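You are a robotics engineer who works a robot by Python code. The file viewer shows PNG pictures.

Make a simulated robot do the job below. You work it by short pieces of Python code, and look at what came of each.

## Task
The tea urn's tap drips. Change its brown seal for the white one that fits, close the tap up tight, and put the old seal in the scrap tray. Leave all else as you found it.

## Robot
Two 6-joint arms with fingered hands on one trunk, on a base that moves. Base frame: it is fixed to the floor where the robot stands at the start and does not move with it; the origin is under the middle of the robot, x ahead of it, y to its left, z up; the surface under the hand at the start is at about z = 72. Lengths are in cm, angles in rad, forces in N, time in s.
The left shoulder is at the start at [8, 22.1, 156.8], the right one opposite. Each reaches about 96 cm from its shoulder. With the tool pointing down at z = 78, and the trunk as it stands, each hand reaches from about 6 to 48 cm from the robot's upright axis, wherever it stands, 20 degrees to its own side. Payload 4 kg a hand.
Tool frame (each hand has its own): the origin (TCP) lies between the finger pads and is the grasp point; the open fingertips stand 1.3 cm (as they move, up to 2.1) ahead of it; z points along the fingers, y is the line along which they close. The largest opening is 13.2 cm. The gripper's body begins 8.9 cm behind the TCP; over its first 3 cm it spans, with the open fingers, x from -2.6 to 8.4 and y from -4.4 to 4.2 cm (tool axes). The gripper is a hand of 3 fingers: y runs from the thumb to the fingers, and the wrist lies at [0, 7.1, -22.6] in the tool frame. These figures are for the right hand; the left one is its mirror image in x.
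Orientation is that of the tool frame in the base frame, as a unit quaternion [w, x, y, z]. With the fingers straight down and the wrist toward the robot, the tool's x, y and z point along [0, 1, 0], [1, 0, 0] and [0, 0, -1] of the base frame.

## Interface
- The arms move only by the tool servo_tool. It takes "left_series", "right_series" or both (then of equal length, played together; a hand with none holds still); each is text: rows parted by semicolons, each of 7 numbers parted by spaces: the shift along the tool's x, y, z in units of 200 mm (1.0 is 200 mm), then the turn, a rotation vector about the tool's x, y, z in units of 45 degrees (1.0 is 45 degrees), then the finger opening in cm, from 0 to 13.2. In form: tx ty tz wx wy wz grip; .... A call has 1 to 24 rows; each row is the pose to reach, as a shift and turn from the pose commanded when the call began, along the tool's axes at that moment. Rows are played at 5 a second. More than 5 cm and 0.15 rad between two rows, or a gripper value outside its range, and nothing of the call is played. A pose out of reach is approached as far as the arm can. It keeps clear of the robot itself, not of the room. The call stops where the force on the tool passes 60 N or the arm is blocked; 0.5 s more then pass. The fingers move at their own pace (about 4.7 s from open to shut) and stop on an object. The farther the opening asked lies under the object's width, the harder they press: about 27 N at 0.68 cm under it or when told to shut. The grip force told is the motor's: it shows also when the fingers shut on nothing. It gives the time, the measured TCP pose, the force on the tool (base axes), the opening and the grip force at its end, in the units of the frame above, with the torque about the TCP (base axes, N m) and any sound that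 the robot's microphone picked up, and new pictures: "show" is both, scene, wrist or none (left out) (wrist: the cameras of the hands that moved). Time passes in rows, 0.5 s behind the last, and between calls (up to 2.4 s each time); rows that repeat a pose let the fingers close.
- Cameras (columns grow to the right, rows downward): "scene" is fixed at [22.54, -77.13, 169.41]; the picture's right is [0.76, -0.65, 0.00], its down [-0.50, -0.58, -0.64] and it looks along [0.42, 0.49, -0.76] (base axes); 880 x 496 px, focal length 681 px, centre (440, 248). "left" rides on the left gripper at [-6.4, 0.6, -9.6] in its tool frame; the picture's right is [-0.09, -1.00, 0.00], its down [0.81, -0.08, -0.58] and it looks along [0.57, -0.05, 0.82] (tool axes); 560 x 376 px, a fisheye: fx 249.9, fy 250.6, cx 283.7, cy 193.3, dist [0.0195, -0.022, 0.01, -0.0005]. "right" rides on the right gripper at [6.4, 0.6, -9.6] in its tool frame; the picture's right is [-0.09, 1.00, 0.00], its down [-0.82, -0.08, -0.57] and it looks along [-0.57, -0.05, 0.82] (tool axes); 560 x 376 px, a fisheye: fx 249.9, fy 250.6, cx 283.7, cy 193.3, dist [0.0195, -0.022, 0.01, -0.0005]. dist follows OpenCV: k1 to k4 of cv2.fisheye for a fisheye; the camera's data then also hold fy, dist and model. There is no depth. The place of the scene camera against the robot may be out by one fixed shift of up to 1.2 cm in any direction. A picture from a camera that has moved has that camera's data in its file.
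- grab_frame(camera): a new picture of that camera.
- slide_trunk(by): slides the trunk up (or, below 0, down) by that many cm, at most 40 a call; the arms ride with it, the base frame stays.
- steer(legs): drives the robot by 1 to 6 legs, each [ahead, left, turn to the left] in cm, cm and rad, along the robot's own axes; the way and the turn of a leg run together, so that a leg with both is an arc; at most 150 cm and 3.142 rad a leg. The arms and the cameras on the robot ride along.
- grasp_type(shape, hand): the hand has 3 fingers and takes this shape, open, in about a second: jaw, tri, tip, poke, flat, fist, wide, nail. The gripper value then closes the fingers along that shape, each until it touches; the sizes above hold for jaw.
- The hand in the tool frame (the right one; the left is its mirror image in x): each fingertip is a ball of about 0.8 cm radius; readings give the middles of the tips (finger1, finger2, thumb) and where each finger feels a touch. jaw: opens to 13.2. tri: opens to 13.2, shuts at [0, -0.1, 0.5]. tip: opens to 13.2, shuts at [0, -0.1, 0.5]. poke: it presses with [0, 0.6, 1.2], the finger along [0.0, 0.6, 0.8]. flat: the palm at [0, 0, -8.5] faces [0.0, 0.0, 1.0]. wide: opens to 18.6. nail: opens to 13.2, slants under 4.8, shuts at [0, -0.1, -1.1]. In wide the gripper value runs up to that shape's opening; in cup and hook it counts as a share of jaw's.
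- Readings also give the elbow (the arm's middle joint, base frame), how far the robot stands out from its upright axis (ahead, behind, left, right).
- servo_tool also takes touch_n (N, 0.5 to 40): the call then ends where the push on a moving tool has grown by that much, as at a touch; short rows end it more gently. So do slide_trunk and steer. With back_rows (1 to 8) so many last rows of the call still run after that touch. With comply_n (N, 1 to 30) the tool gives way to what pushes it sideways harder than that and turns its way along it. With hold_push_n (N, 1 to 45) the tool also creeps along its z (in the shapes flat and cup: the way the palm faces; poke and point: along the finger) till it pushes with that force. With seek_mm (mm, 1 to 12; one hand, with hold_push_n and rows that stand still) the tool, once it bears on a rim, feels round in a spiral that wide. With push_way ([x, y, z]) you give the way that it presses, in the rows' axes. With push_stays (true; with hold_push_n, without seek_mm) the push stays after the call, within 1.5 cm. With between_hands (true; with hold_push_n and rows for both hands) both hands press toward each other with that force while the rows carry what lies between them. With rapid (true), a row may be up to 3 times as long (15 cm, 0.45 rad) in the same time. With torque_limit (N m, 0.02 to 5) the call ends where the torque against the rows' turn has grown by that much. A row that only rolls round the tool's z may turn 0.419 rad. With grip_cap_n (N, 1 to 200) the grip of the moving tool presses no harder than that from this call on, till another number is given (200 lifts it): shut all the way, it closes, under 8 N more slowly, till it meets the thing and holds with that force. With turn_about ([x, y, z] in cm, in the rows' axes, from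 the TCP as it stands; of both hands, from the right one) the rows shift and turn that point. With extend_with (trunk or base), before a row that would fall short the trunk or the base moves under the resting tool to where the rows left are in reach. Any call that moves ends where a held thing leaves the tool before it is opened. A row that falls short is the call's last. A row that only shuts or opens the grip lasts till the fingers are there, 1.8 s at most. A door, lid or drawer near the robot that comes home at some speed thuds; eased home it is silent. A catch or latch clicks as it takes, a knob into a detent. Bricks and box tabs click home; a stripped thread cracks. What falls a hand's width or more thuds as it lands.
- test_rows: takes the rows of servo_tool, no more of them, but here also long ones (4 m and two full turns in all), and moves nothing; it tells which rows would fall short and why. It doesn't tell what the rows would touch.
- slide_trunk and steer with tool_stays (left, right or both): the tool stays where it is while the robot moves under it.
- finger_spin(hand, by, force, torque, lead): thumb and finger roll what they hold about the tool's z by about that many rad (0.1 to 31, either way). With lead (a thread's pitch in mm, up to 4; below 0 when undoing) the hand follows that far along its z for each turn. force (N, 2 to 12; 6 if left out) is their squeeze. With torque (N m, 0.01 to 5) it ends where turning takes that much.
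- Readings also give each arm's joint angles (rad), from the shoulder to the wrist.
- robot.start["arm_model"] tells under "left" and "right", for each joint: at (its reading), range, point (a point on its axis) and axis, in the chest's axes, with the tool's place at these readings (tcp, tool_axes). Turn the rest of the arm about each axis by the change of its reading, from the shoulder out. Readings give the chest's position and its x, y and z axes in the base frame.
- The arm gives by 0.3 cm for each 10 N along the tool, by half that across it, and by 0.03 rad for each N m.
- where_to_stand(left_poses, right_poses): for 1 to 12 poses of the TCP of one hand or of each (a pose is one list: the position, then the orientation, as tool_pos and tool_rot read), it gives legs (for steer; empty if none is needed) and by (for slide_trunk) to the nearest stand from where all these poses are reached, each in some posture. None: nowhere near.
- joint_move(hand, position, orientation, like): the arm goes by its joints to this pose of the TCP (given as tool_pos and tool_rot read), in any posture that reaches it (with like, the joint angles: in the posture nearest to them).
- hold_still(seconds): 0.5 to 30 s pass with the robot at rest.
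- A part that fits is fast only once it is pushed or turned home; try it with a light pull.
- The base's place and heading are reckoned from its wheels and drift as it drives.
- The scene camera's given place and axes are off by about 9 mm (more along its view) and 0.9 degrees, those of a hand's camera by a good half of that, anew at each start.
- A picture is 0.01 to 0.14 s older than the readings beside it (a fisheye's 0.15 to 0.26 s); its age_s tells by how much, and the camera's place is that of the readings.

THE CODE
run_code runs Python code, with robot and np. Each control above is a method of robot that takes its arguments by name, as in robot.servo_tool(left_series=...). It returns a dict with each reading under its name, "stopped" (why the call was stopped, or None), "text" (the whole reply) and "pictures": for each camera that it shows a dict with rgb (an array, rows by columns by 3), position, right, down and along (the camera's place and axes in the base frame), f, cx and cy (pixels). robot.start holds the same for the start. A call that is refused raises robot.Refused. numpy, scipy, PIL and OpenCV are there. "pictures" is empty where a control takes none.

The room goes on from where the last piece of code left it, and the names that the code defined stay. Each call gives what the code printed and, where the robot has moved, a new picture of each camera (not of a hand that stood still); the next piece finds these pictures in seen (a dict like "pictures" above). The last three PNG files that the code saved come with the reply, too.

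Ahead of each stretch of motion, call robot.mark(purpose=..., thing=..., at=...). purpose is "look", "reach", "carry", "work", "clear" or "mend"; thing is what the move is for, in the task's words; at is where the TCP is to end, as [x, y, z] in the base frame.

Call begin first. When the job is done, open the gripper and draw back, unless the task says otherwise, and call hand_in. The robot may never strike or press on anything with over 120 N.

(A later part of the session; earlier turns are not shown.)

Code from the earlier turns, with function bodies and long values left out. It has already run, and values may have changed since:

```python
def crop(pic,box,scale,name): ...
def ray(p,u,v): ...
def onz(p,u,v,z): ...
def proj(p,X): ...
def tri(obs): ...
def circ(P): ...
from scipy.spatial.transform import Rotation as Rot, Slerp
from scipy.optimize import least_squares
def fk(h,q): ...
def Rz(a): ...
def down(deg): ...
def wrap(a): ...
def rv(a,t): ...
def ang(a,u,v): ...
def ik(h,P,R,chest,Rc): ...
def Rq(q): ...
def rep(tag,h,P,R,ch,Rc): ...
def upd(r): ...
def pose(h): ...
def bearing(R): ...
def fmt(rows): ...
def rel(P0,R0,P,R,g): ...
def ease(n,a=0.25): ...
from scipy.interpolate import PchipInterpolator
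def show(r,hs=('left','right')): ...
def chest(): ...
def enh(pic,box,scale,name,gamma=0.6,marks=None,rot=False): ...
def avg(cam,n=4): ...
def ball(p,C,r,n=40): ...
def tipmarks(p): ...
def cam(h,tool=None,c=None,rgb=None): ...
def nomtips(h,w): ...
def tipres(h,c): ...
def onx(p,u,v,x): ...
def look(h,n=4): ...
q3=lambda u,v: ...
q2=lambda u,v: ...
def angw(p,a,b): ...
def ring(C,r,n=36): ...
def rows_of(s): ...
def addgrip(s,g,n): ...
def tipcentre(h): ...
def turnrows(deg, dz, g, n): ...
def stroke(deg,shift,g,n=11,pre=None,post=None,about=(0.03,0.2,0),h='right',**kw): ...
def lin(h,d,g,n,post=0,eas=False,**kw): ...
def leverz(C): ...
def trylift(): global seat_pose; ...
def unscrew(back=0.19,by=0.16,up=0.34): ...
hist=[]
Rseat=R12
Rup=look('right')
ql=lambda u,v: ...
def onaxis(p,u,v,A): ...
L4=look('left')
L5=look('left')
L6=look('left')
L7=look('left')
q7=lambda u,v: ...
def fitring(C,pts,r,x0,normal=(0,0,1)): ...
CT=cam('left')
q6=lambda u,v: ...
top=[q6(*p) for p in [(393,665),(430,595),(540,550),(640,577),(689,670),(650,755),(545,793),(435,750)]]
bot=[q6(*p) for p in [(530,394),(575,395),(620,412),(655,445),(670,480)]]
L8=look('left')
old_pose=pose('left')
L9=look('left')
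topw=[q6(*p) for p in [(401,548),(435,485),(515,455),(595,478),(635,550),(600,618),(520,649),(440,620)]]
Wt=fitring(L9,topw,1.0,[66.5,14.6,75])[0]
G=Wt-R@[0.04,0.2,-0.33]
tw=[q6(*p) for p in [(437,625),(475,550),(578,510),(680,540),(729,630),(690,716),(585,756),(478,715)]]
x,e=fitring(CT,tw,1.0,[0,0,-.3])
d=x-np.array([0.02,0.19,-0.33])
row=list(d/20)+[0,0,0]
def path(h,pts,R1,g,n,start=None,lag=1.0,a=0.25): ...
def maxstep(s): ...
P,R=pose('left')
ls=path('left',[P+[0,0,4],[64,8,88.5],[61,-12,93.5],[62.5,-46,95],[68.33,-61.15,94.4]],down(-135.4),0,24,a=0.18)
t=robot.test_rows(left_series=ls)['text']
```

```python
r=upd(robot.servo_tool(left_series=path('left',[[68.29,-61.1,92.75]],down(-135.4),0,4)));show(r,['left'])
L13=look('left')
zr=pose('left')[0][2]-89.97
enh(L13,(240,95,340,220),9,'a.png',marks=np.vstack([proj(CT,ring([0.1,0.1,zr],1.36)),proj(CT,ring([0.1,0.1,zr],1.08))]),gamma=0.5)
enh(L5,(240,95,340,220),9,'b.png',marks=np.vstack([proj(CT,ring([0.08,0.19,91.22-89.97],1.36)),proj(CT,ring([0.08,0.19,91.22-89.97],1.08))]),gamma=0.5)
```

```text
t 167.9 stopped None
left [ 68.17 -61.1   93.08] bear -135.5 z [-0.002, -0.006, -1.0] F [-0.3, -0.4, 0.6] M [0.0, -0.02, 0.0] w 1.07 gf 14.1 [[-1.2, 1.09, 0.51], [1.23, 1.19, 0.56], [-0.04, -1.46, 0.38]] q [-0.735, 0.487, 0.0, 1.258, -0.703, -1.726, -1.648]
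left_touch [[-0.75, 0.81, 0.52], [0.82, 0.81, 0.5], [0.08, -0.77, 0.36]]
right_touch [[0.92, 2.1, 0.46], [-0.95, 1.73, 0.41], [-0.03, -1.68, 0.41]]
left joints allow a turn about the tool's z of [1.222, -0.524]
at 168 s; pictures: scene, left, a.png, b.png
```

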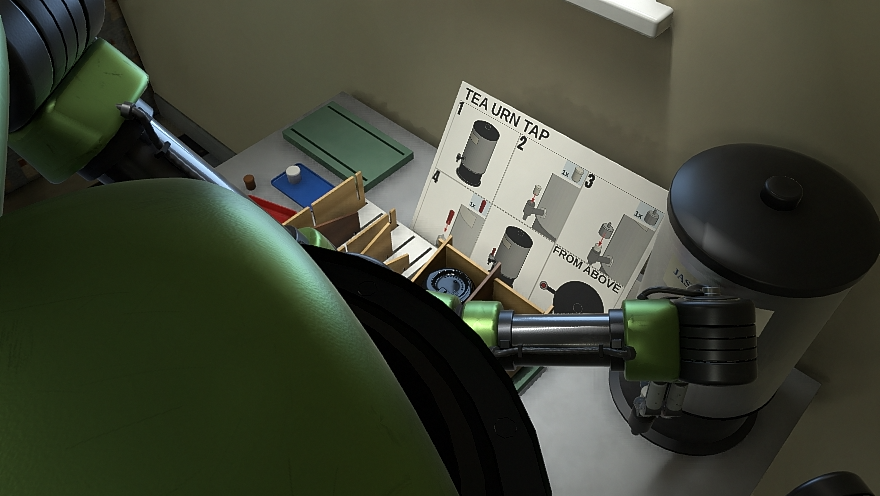

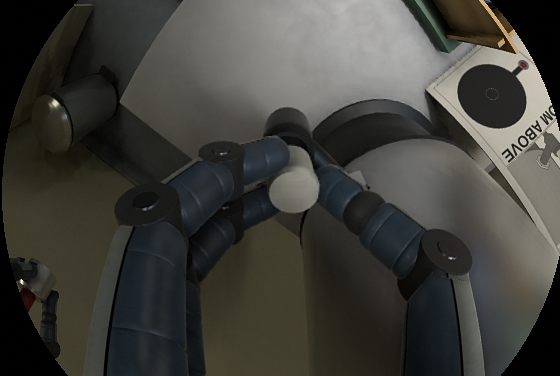

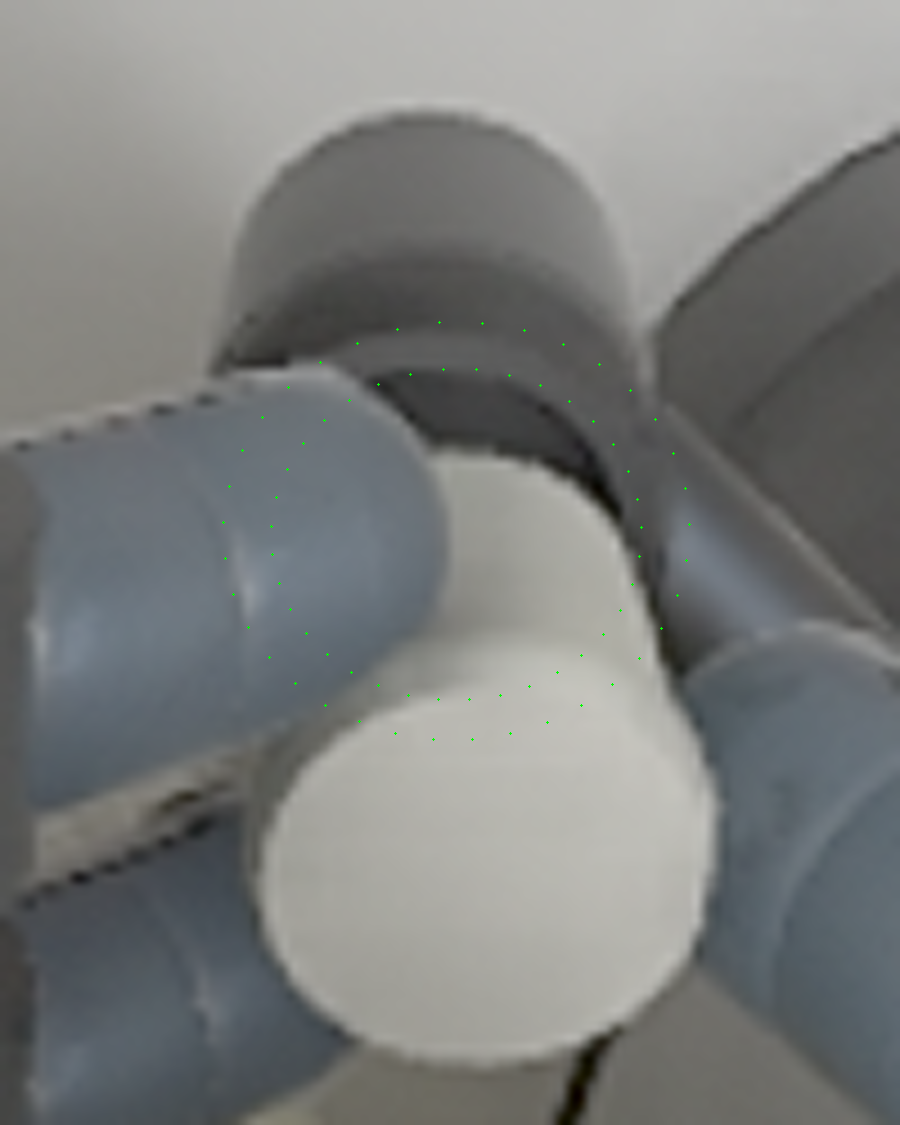

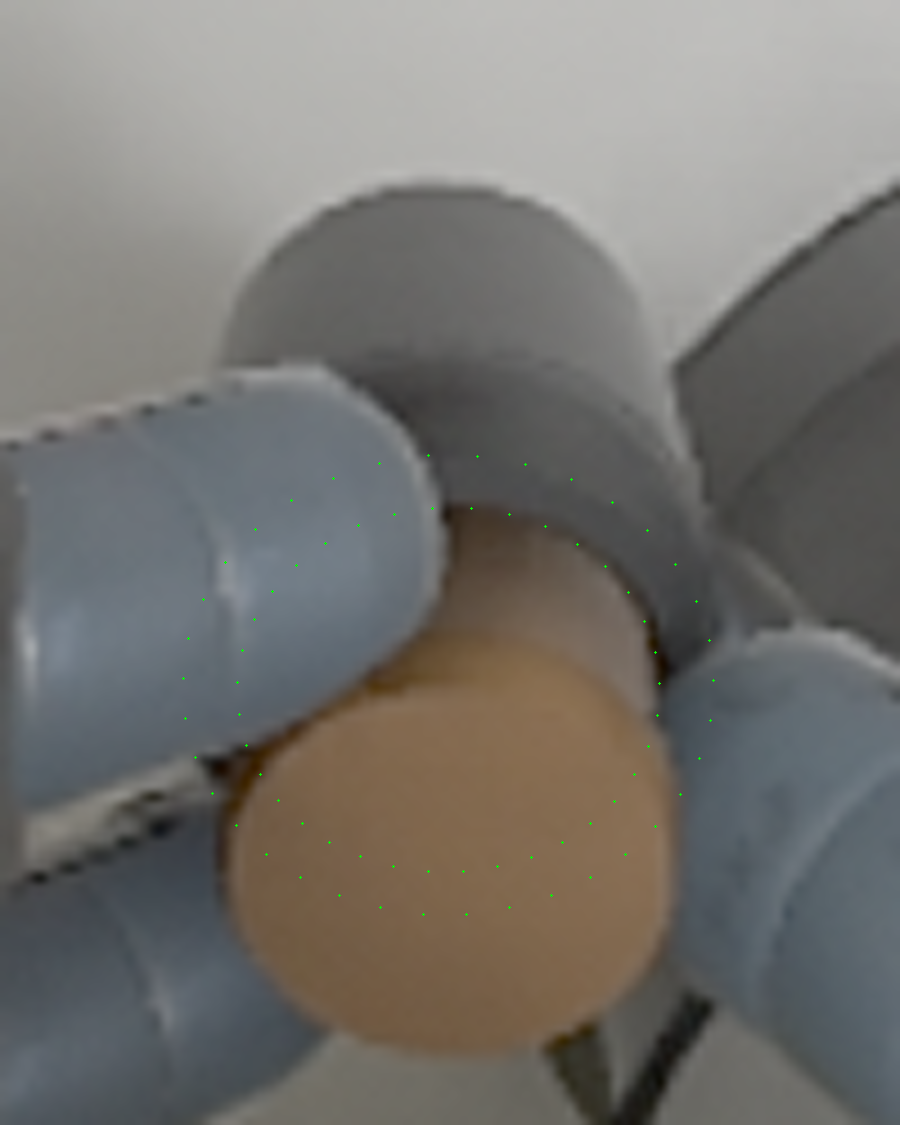

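```python
q9=lambda u,v:(240+u/9,95+v/9)
tw=[q9(*p) for p in [(262,875),(320,745),(470,692),(620,725),(710,870),(650,1005),(485,1066),(325,1005)]]
xt,e=fitring(CT,tw,1.0,[0,0,-.3]);print('top',xt,e)
def fitxy(C,pts,r,z,x0=(0.1,0.1)):
    s=least_squares(lambda x:[np.linalg.norm(onz(C,u,v,z)[:2]-x)-r for u,v in pts],x0);return s.x,np.abs(s.fun).max()
# the same seal, upright on the tray (L10), gives the foot's radius and length
b10=[q6(*p) for p in [(455,450),(475,400),(520,368),(570,358),(625,370),(668,405),(688,450)]]
s=least_squares(lambda x:[np.linalg.norm(onz(CT,u,v,-0.16+x[0])[:2]-[-0.12,x[2]])-x[1] for u,v in b10],[2.6,1,0]);print('len,r,y',s.x,np.abs(s.fun).max());SL,SR,_=s.x
bw=[q9(*p) for p in [(440,450),(480,449),(530,459),(580,484),(612,518),(630,560)]]
xb,e=fitxy(CT,bw,SR,xt[2]+SL);print('foot',xb,e)
bo=[q9(*p) for p in [(372,380),(435,368),(500,378),(555,408),(595,452),(618,500)]]
xo,e=fitxy(CT,bo,1.08,zr);print('bore',xo,e)
```

```text
top [-0.06  0.07 -0.59] 0.02814405927379182
len,r,y [ 2.56  0.97 -0.07] 0.01296241367565576
foot [-0.03  0.13] 0.014970642707956117
bore [0.12 0.22] 0.008081543506784028
at 168 s; pictures: none, as the robot has not moved
```

```python
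robot.mark(purpose='work',thing='white seal (press into the tap)',at=[68.2,-61.2,91.15])
zs=np.r_[0.15,0.35,np.arange(0.55,2.2,0.2)]
r=upd(robot.servo_tool(left_series=fmt([[0.06/20,0.11/20,z/20,0,0,0,0] for z in zs]),touch_n=7));show(r,['left'])
L14=look('left');enh(L14,(240,95,340,220),9,'a.png',gamma=0.5)
```

```text
t 170.9 stopped stopped in row 11 (left hand): the force on the tool changed by as much as was asked; the commanded pose now lies on the row's line, as far along as the tool got
left [ 68.18 -61.22  91.17] bear -135.5 z [-0.0, -0.006, -1.0] F [0.6, 0.7, 1.4] M [0.01, 0.02, -0.02] w 1.06 gf 14.6 [[-1.22, 1.13, 0.54], [1.23, 1.19, 0.56], [-0.04, -1.46, 0.38]] q [-0.738, 0.489, 0.0, 1.204, -0.698, -1.688, -1.609]
left_touch [[-0.66, 0.7, 0.52], [0.78, 0.78, 0.58], [0.01, -0.95, 0.36]]
right_touch [[0.79, 1.99, 0.48], [-0.88, 1.73, 0.49], [0.0, -1.76, 0.38]]
left joints allow a turn about the tool's z of [1.396, -0.698]
stopped in row 11 (left hand) the force on the tool changed by as much as was asked; the commanded pose now lies on the row's line, as far along as the tool got
at 171 s; pictures: scene, left, a.png
```

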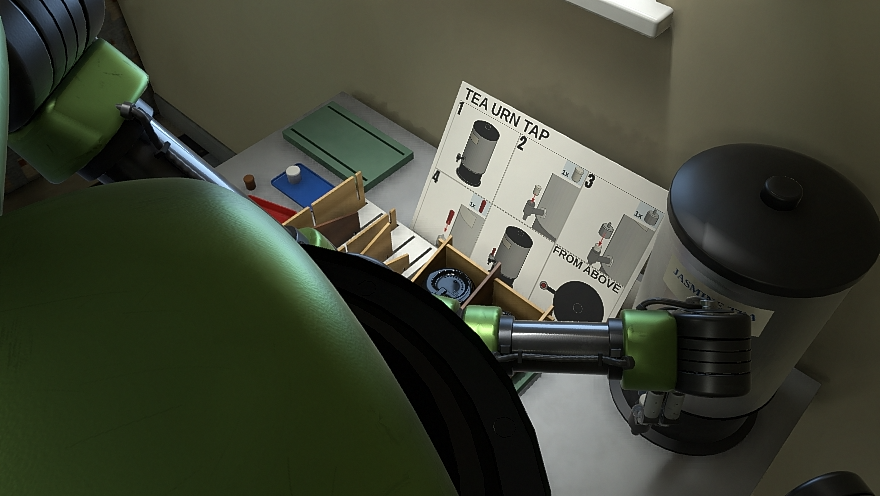

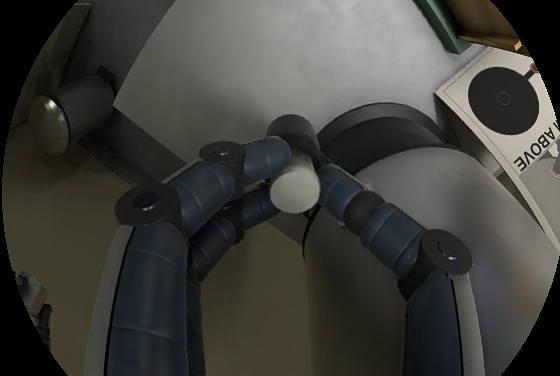

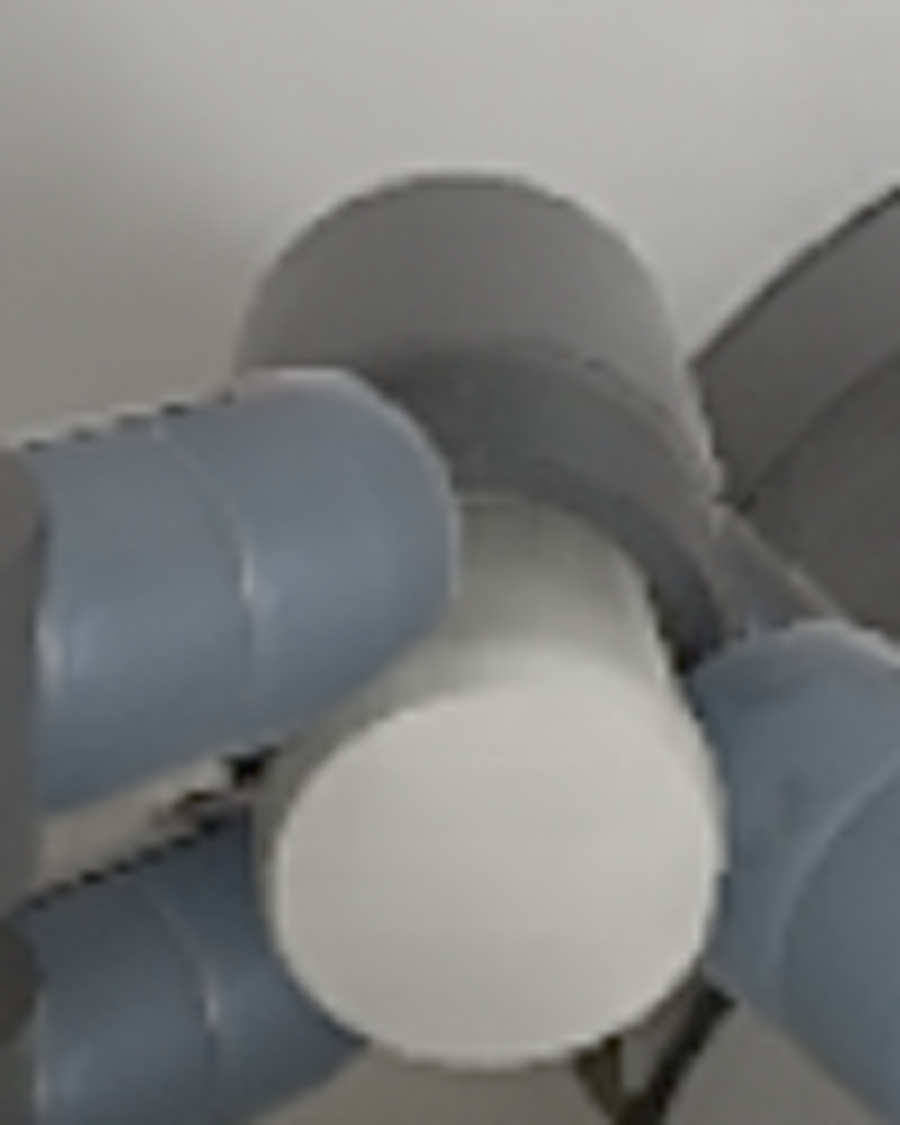

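```python
r=upd(robot.servo_tool(left_series=fmt([[0]*7]*7),hold_push_n=14,grip_cap_n=18));show(r,['left'])
L15=look('left');enh(L15,(240,95,340,220),9,'a.png',gamma=0.5)
```

```text
t 172.5 stopped None
left [ 68.08 -61.26  91.03] bear -135.4 z [-0.005, -0.007, -1.0] F [-2.7, 1.2, 13.0] M [-0.09, 0.12, -0.04] w 1.3 gf 18.4 [[-1.17, 1.04, 0.38], [1.19, 1.15, 0.46], [-0.02, -1.5, 0.33]] q [-0.735, 0.494, 0.0, 1.189, -0.693, -1.682, -1.611]
left_mean force [-0.97, 0.42, 11.15]
left_touch [[-0.75, 0.76, 0.82], [0.78, 0.9, 0.89], [0.08, -0.9, 0.35]]
right_mean force [0.14, -0.11, -0.41]
right_touch [[0.91, 2.0, 0.51], [-0.86, 1.84, 0.57], [-0.04, -1.71, 0.38]]
left joints allow a turn about the tool's z of [1.396, -0.698]
at 173 s; pictures: scene, a.png
```

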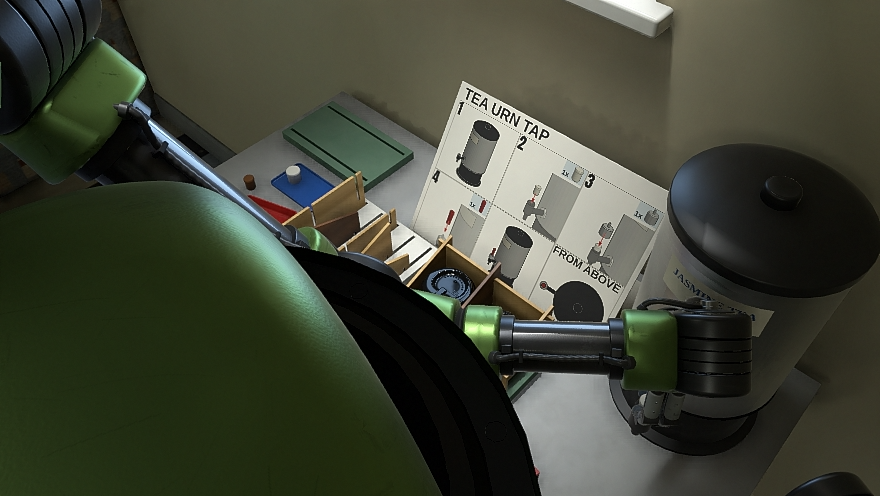

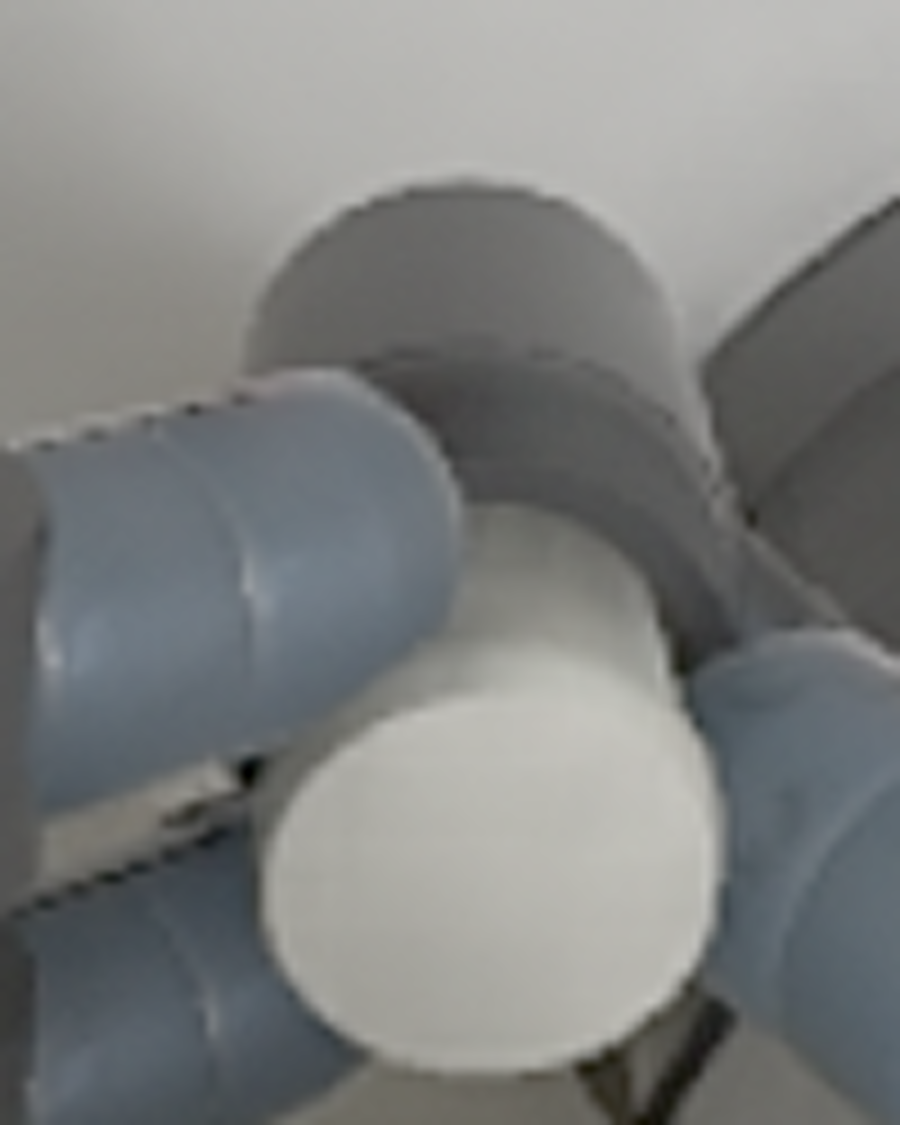

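```python
r=upd(robot.servo_tool(left_series=fmt([[0,0,0,0,0,0,3.3],[0,0,-0.4/20,0,0,0,3.3]])));show(r,['left'])
L16=look('left',8)
def edges(C,c0,angs,r0,r1,ch=None):
    from scipy.ndimage import map_coordinates,gaussian_filter1d
    out=[]
    for a in np.radians(angs):
        t=np.arange(r0,r1,0.1);u=c0[0]+t*np.cos(a);v=c0[1]+t*np.sin(a)
        g=sum(gaussian_filter1d(map_coordinates(C['rgb'][...,k],[v-.5,u-.5],order=1),6,order=1)**2 for k in range(3))
        k=np.argmax(g);out.append((u[k],v[k]))
    return out
enh(L16,(240,95,340,230),8,'a.png',gamma=0.6);enh(L4,(240,95,340,230),8,'b.png',gamma=0.6)
```

```text
t 175.1 stopped None
left [ 68.15 -61.15  90.87] bear -135.4 z [-0.005, -0.007, -1.0] F [0.6, -0.7, -0.1] M [0.03, -0.04, -0.03] w 3.46 gf 0.1 [[-1.26, 2.41, 0.45], [1.25, 2.45, 0.55], [-0.03, -2.51, 0.44]] q [-0.735, 0.489, 0.0, 1.196, -0.695, -1.682, -1.611]
right_touch [[0.87, 2.01, 0.43], [-0.86, 1.78, 0.49], [-0.05, -1.63, 0.37]]
left joints allow a turn about the tool's z of [1.396, -0.698]
at 175 s; pictures: scene, left, a.png, b.png
```

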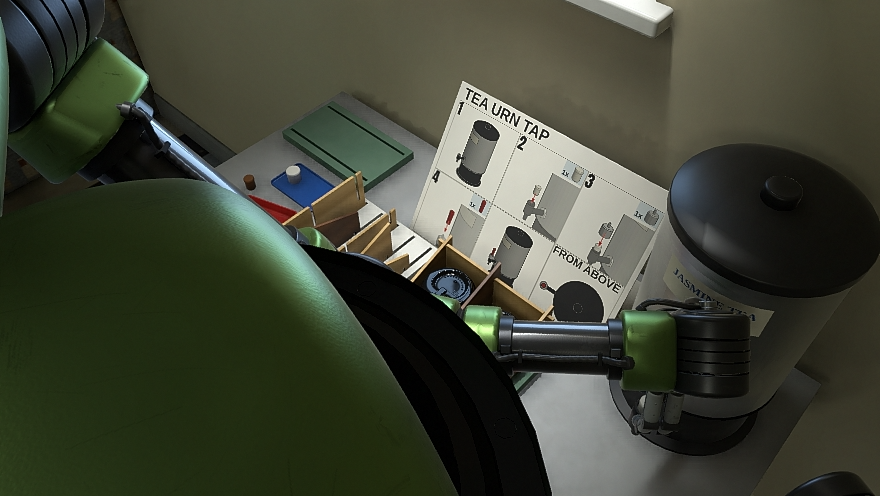

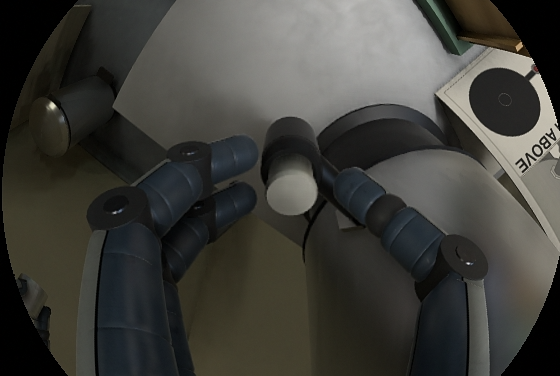

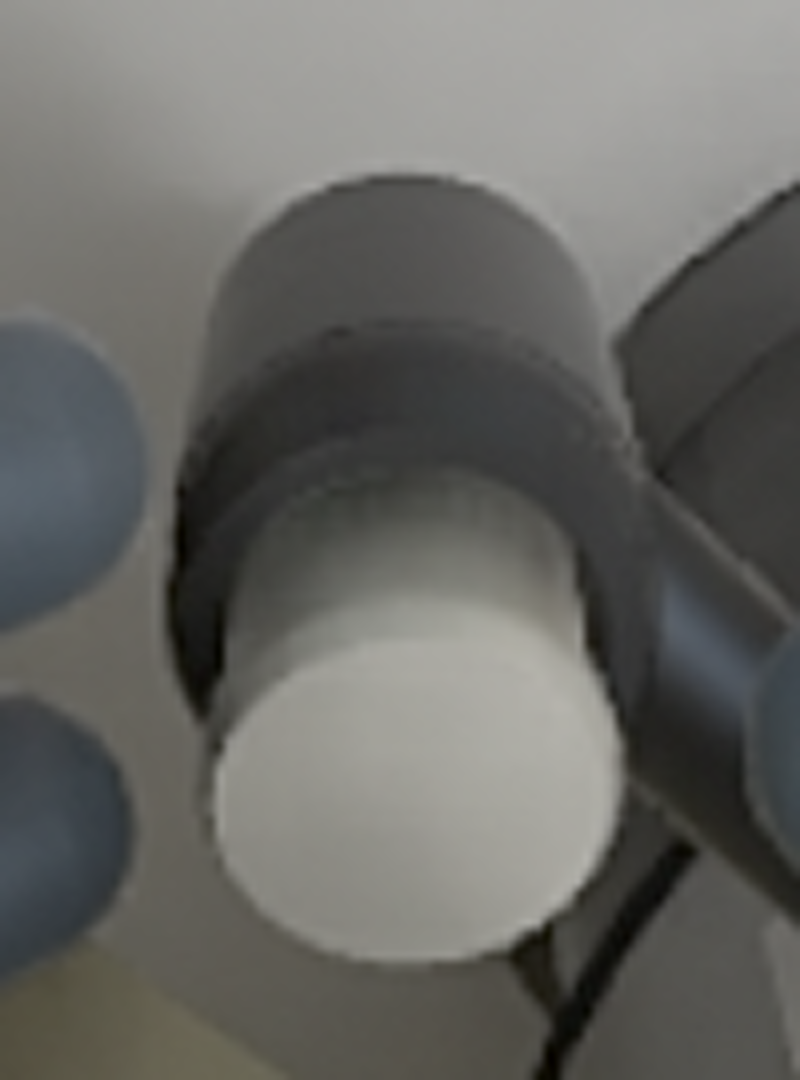

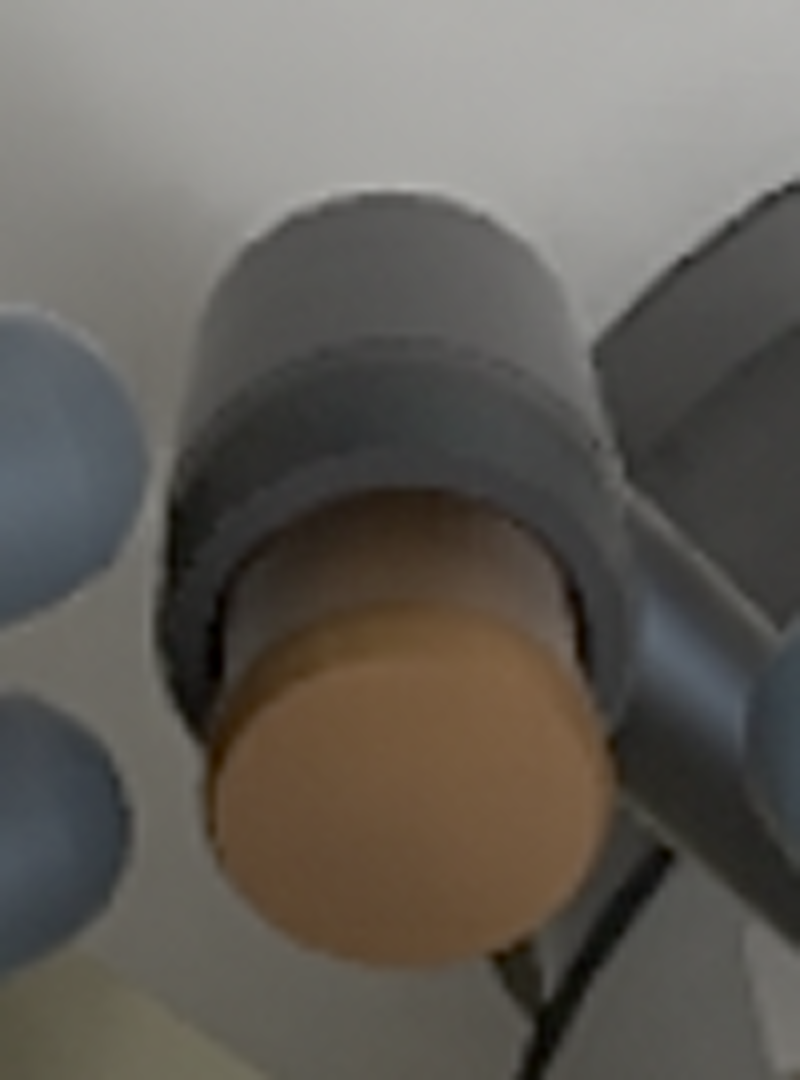

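```python
P,R=pose('left');Po,Ro=old_pose
robot.mark(purpose='clear',thing='white seal',at=[66.5,-57,94.5])
ls=path('left',[P+[-0.1,0.2,2.4],[65,-54,95],[60,-30,94],[57.5,0,91.5],[57.2,20,83],[57.2,25.3,78.5]],down(-105),3.4,24,a=0.17)
rs=rows_of(path('right',[[65.5,-72,95.4],[68.45,-61.33,94.2]],down(173.7),0,15))
rs=fmt([[0]*7]*9+rs)
print(maxstep(ls));t=robot.test_rows(left_series=ls,right_series=rs)['text'];print(t)
if 'every row' in t and maxstep(ls)<5:
    robot.mark(purpose='carry',thing="tap's bonnet (back onto the tap)",at=[68.45,-61.3,91.4])
    r=upd(robot.servo_tool(left_series=ls,right_series=rs));show(r)
    R20=look('right');L17=look('left')
    enh(np.hstack([C['rgb'][90:350,210:350] for C in (hist[0][1],Rseat,Rup,R20)]),(0,0,560,260),3,'a.png')
```

```text
4.7203053502925
every row is in reach
left fingertips at the last pose, as now bent (base frame): [[55.1, 23.2, 78.3], [57.4, 22.6, 78.3], [57.5, 27.7, 78.4]]
right fingertips at the last pose, as now bent (base frame): [[66.0, -62.3, 93.7], [66.5, -60.0, 93.7], [70.8, -61.6, 93.8]]
t 181.4 stopped None
left [56.84 25.21 78.7 ] bear -104.7 z [-0.002, 0.0, -1.0] F [0.8, 0.8, 0.2] M [-0.01, 0.03, 0.01] w 3.6 gf 0.1 [[-1.26, 2.41, 0.45], [1.21, 2.56, 0.53], [0.01, -2.58, 0.35]] q [1.079, 0.44, 0.0, 0.911, -0.333, -0.709, -2.623]
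right [ 68.65 -61.41  94.21] bear 173.5 z [0.004, 0.001, -1.0] F [0.2, 0.1, -0.6] M [0.02, -0.01, -0.03] w 2.92 gf 19.1 [[1.21, 2.5, 0.53], [-1.24, 2.2, 0.5], [0.07, -2.21, 0.37]] q [-0.297, 0.096, 0.0, 1.847, -0.204, -1.269, -2.84]
right_touch [[0.93, 2.0, 0.51], [-0.94, 1.82, 0.46], [-0.01, -1.77, 0.36]]
left joints allow a turn about the tool's z of [0.175, -1.047]
right joints allow a turn about the tool's z of [1.396, 0.0]
at 181 s; pictures: scene, right, left, a.png
```

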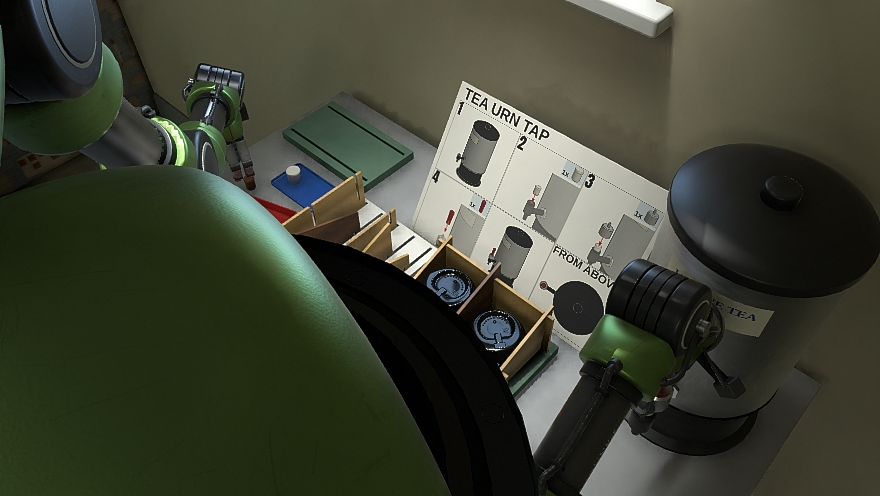

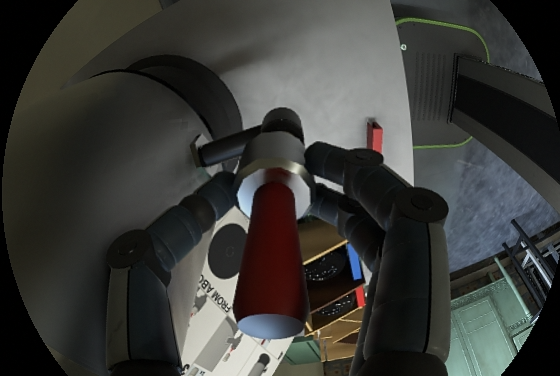

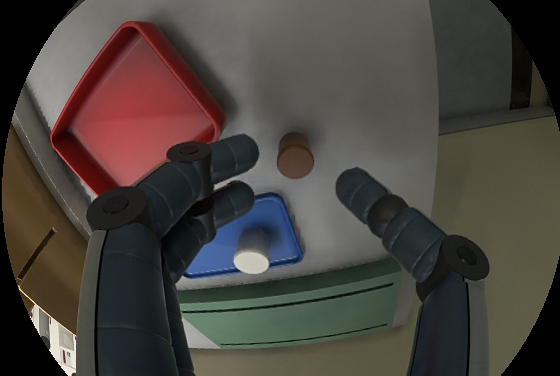

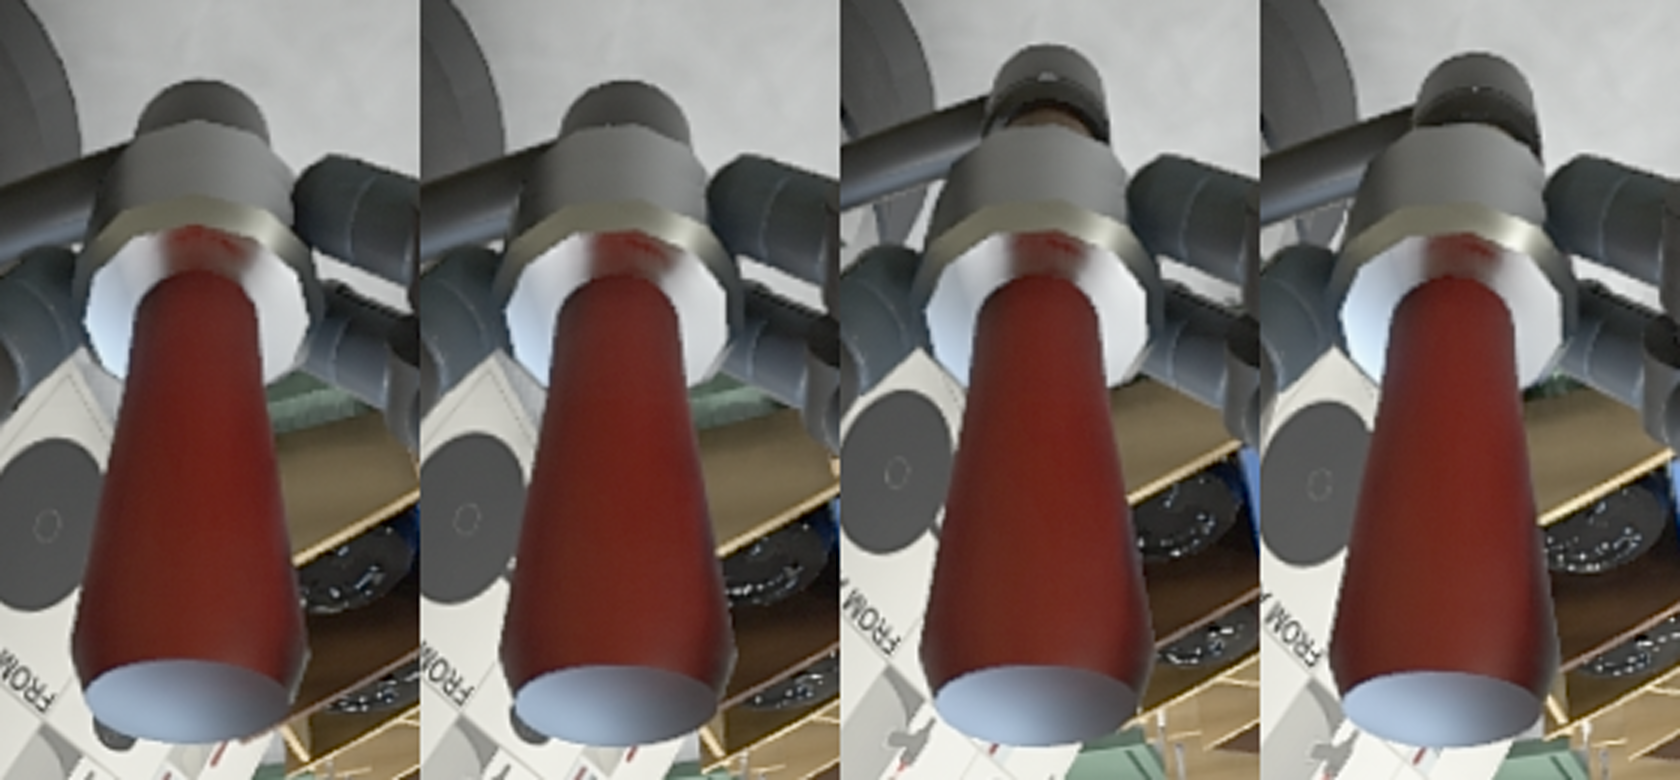

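```python
zs=[0.15,0.5,1.0,1.5,1.9,2.15,2.35,2.5,2.65,2.8,2.95,3.1,3.25]
rows=[[-0.06/20*min(1,(i+1)/2),0.32/20*min(1,(i+1)/2),z/20,0,0,0,0] for i,z in enumerate(zs)]
r=upd(robot.servo_tool(right_series=fmt(rows),touch_n=4));show(r,['right'])
R21=look('right');print(leverz(R21),tipcentre('right'))
enh(np.hstack([C['rgb'][90:350,210:350] for C in (hist[0][1],R21)]),(0,0,280,260),4,'a.png')
```

```text
t 184.2 stopped stopped in row 12 (right hand): the force on the tool changed by as much as was asked; the commanded pose now lies on the row's line, as far along as the tool got
right [ 68.25 -61.26  91.5 ] bear 173.5 z [0.003, -0.0, -1.0] F [1.5, 1.8, -1.4] M [0.02, 0.04, -0.05] w 2.93 gf 24.5 [[1.15, 2.36, 0.53], [-1.24, 2.2, 0.5], [0.07, -2.21, 0.37]] q [-0.3, 0.073, 0.0, 1.794, -0.213, -1.196, -2.819]
right_touch [[0.93, 2.01, 0.5], [-0.89, 1.78, 0.49], [-0.06, -1.69, 0.39]]
right joints allow a turn about the tool's z of [1.571, 0.0]
stopped in row 12 (right hand) the force on the tool changed by as much as was asked; the commanded pose now lies on the row's line, as far along as the tool got
(np.float64(312.1), np.float64(101.0)) (array([0.09, 0.2 ]), np.float64(2.4069589643633194))
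at 184 s; pictures: scene, right, a.png
```

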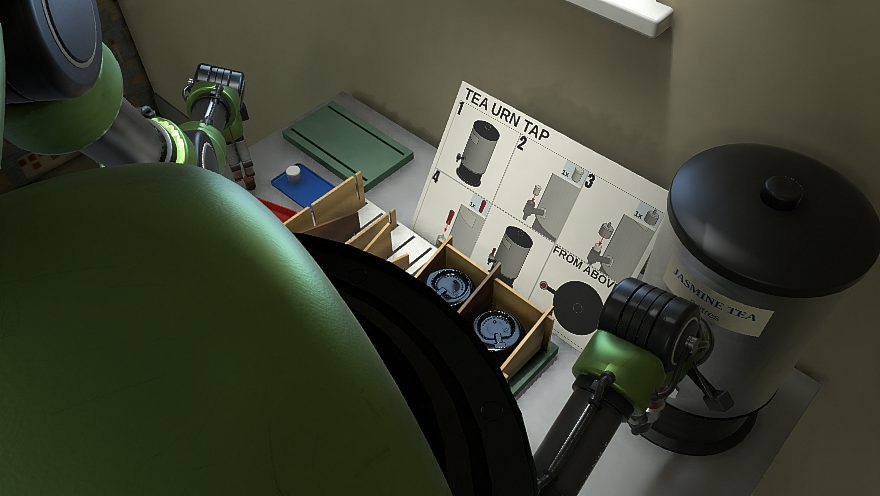

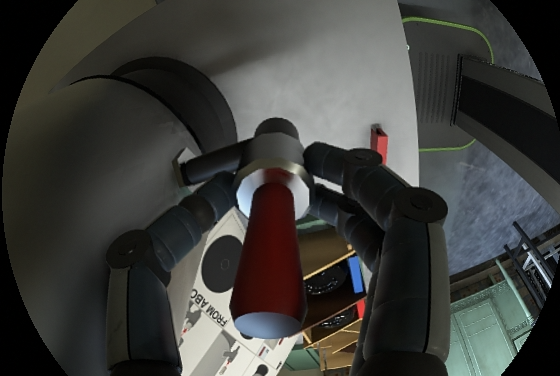

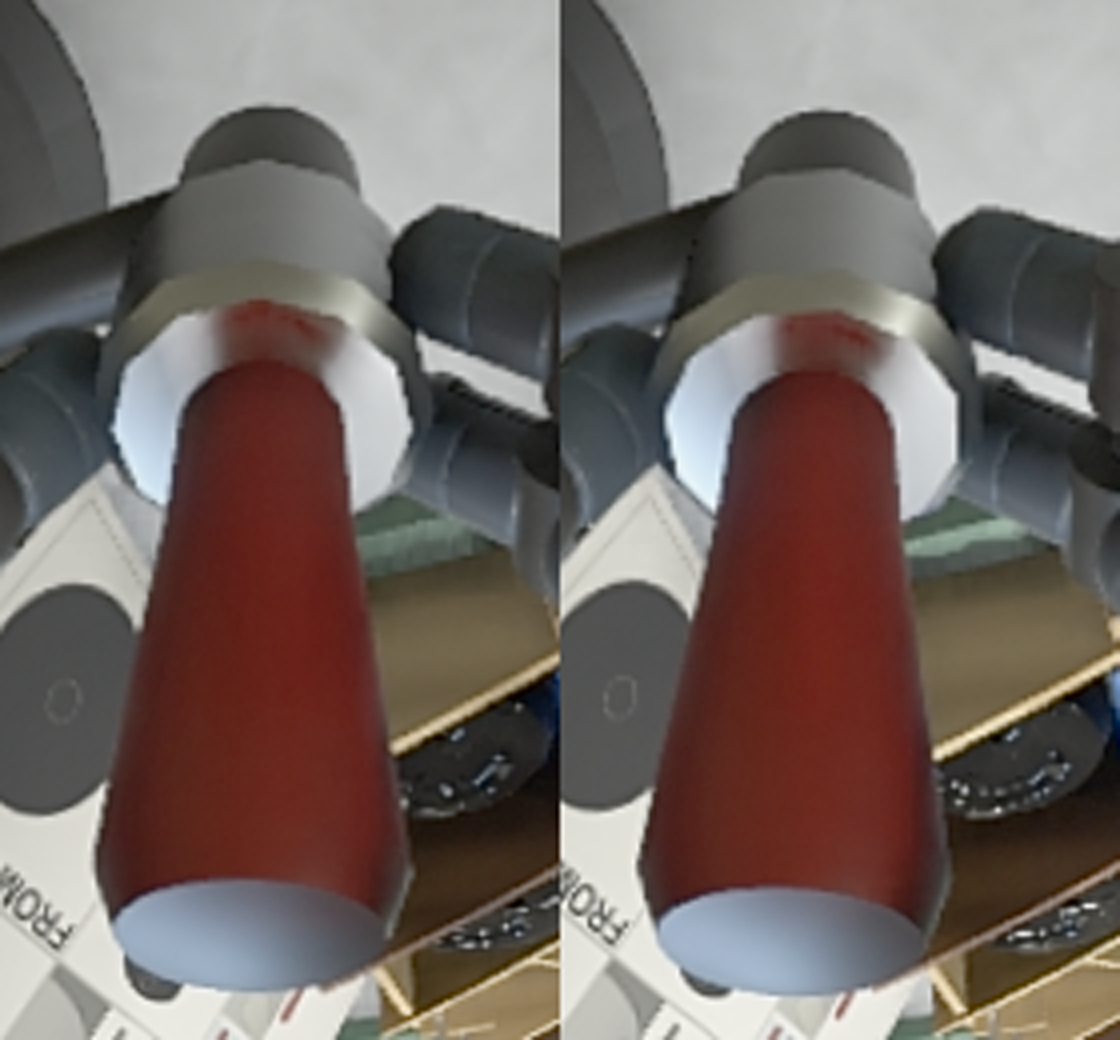

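```python
robot.mark(purpose='work',thing="tap's bonnet (screw on)",at=[68.2,-61.5,90.9])
r=stroke(-80,[0.02,-0.12,-0.2],0,post=[0,0],torque_limit=0.35,about=(0.08,0.2,0));tin=80
print(leverz(look('right')))
if not r['stopped']:
    r=stroke(80,[0,0.14,-0.05],4.6,pre=4.6,post=[0],about=(0.05,0.23,0))
    Ra=look('right');print(leverz(Ra))
    r=stroke(-80,[0,-0.14,0.15],0,post=[0,0],torque_limit=0.35,about=(0.05,0.23,0));tin+=80
    Rb=look('right');print(leverz(Rb))
    enh(np.hstack([C['rgb'][90:350,210:350] for C in (R21,Ra,Rb)]),(0,0,420,260),3,'a.png')
```

```text
t 186.9 stopped None
right [ 68.27 -61.58  91.54] bear 93.9 z [0.004, -0.004, -1.0] F [4.4, 2.6, -0.1] M [0.07, -0.02, 0.03] w 2.97 gf 27.0 [[1.15, 2.36, 0.53], [-1.24, 2.2, 0.5], [0.07, -2.21, 0.37]] q [-0.398, 0.278, 0.0, 1.527, -0.726, -1.89, -1.548]
left_mean force [0.04, -0.55, -0.02]
right_mean force [4.6, 0.88, 1.26]
right_touch [[0.9, 1.94, 0.53], [-0.88, 1.79, 0.38], [-0.02, -1.66, 0.49]]
right joints allow a turn about the tool's z of [0.175, -1.396]
centre [0.09 0.2 ] 2.41 [ 68.16 -61.39  91.54]
(np.float64(314.1), np.float64(101.1))
t 193.1 stopped None
right [ 68.37 -61.42  91.3 ] bear 173.5 z [-0.003, -0.003, -1.0] F [0.4, 0.6, 0.1] M [0.03, 0.06, 0.03] w 3.14 gf 23.3 [[1.23, 2.54, 0.45], [-1.15, 2.2, 0.48], [0.03, -2.21, 0.24]] q [-0.302, 0.079, 0.0, 1.784, -0.215, -1.199, -2.817]
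right_touch [[0.93, 2.0, 0.45], [-0.96, 1.76, 0.53], [0.09, -1.74, 0.33]]
right joints allow a turn about the tool's z of [1.571, 0.0]
centre [0.34 0.24] 2.47 [ 68.1  -61.74  91.3 ]
(np.float64(316.0), np.float64(101.02))
t 195.8 stopped None
right [ 68.25 -61.7   91.24] bear 93.8 z [0.002, 0.002, -1.0] F [0.5, 1.5, -1.2] M [0.11, -0.01, 0.03] w 3.15 gf 27.2 [[1.23, 2.54, 0.45], [-1.15, 2.2, 0.48], [0.03, -2.21, 0.24]] q [-0.394, 0.278, 0.0, 1.524, -0.717, -1.89, -1.545]
left_mean force [-0.26, -0.03, 0.31]
right_mean force [0.85, 1.44, 0.54]
right_touch [[0.89, 1.98, 0.5], [-0.97, 1.75, 0.49], [0.1, -1.71, 0.34]]
right joints allow a turn about the tool's z of [0.175, -1.396]
centre [0.34 0.24] 2.47 [ 67.89 -61.49  91.24]
(np.float64(317.0), np.float64(100.99))
at 196 s; pictures: scene, right, a.png
```

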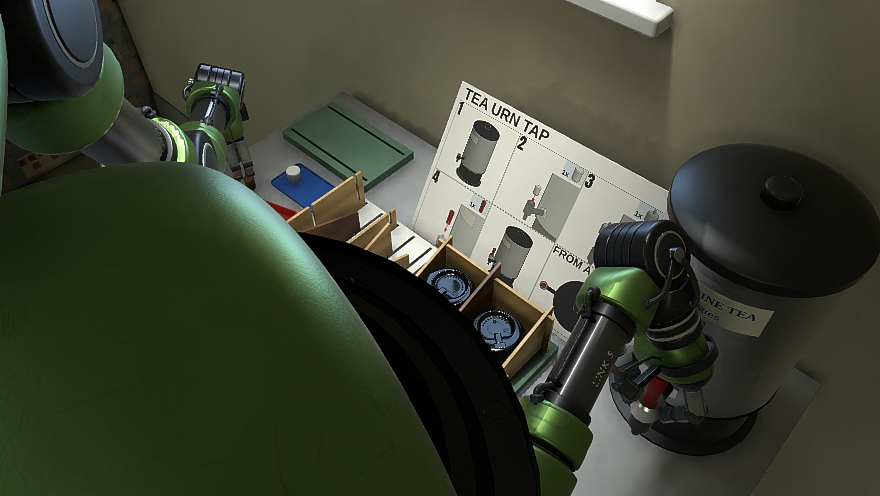

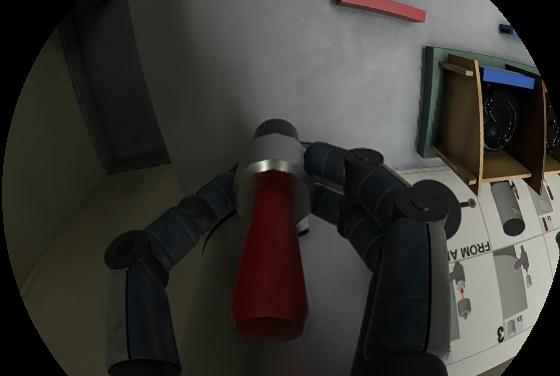

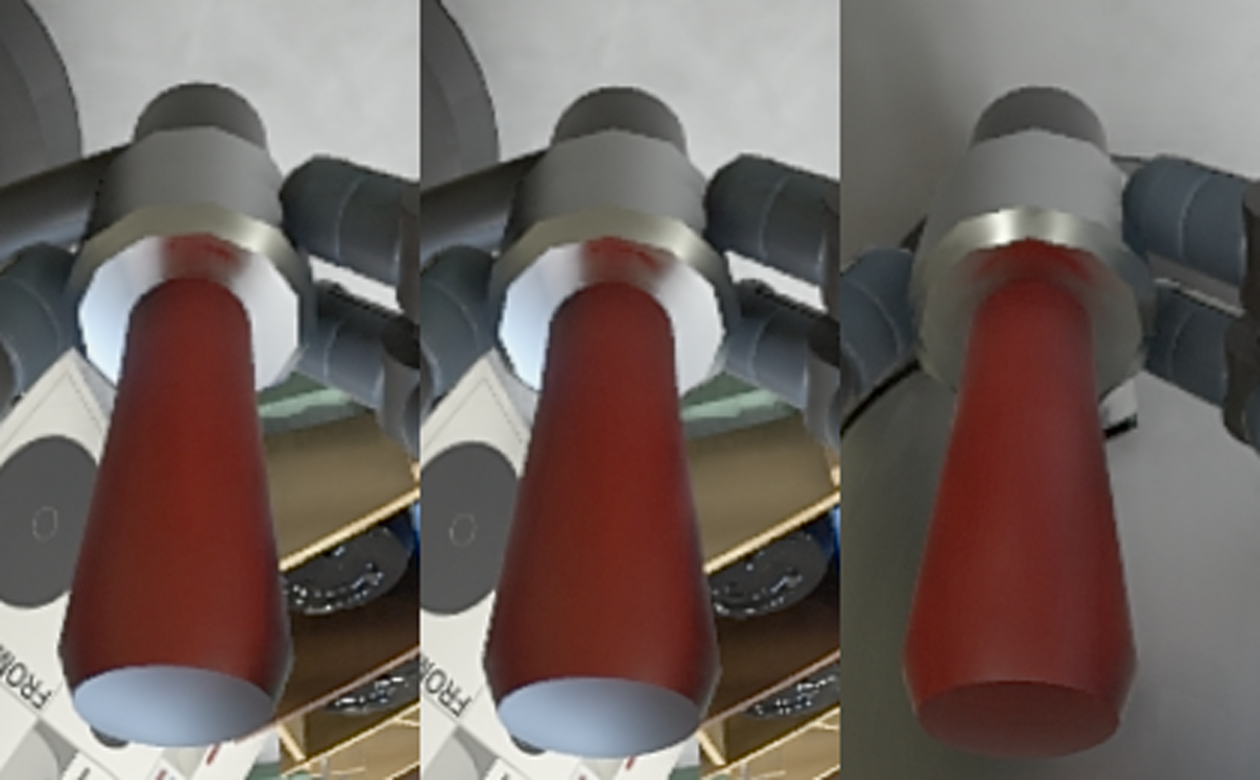

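```python
zs=[0.08,0.16,0.24,0.32,0.42,0.52,0.6]
r=upd(robot.servo_tool(right_series=fmt([[0,0,-z/20,0,0,0,0] for z in zs]),touch_n=5));show(r,['right'])
print(leverz(look('right')))
```

```text
t 197.4 stopped stopped in row 5 (right hand): the force on the tool changed by as much as was asked; the commanded pose now lies on the row's line, as far along as the tool got
right [ 68.24 -61.71  91.23] bear 93.8 z [0.004, 0.002, -1.0] F [2.4, 0.2, -0.1] M [0.1, -0.05, 0.07] w 3.11 gf 27.1 [[1.23, 2.54, 0.45], [-1.15, 2.2, 0.48], [0.03, -2.21, 0.24]] q [-0.394, 0.276, 0.0, 1.525, -0.717, -1.888, -1.543]
right_touch [[0.93, 1.95, 0.48], [-1.02, 1.84, 0.6], [0.07, -1.62, 0.26]]
right joints allow a turn about the tool's z of [0.175, -1.396]
stopped in row 5 (right hand) the force on the tool changed by as much as was asked; the commanded pose now lies on the row's line, as far along as the tool got
(np.float64(317.0), np.float64(100.98))
at 197 s; pictures: scene
```

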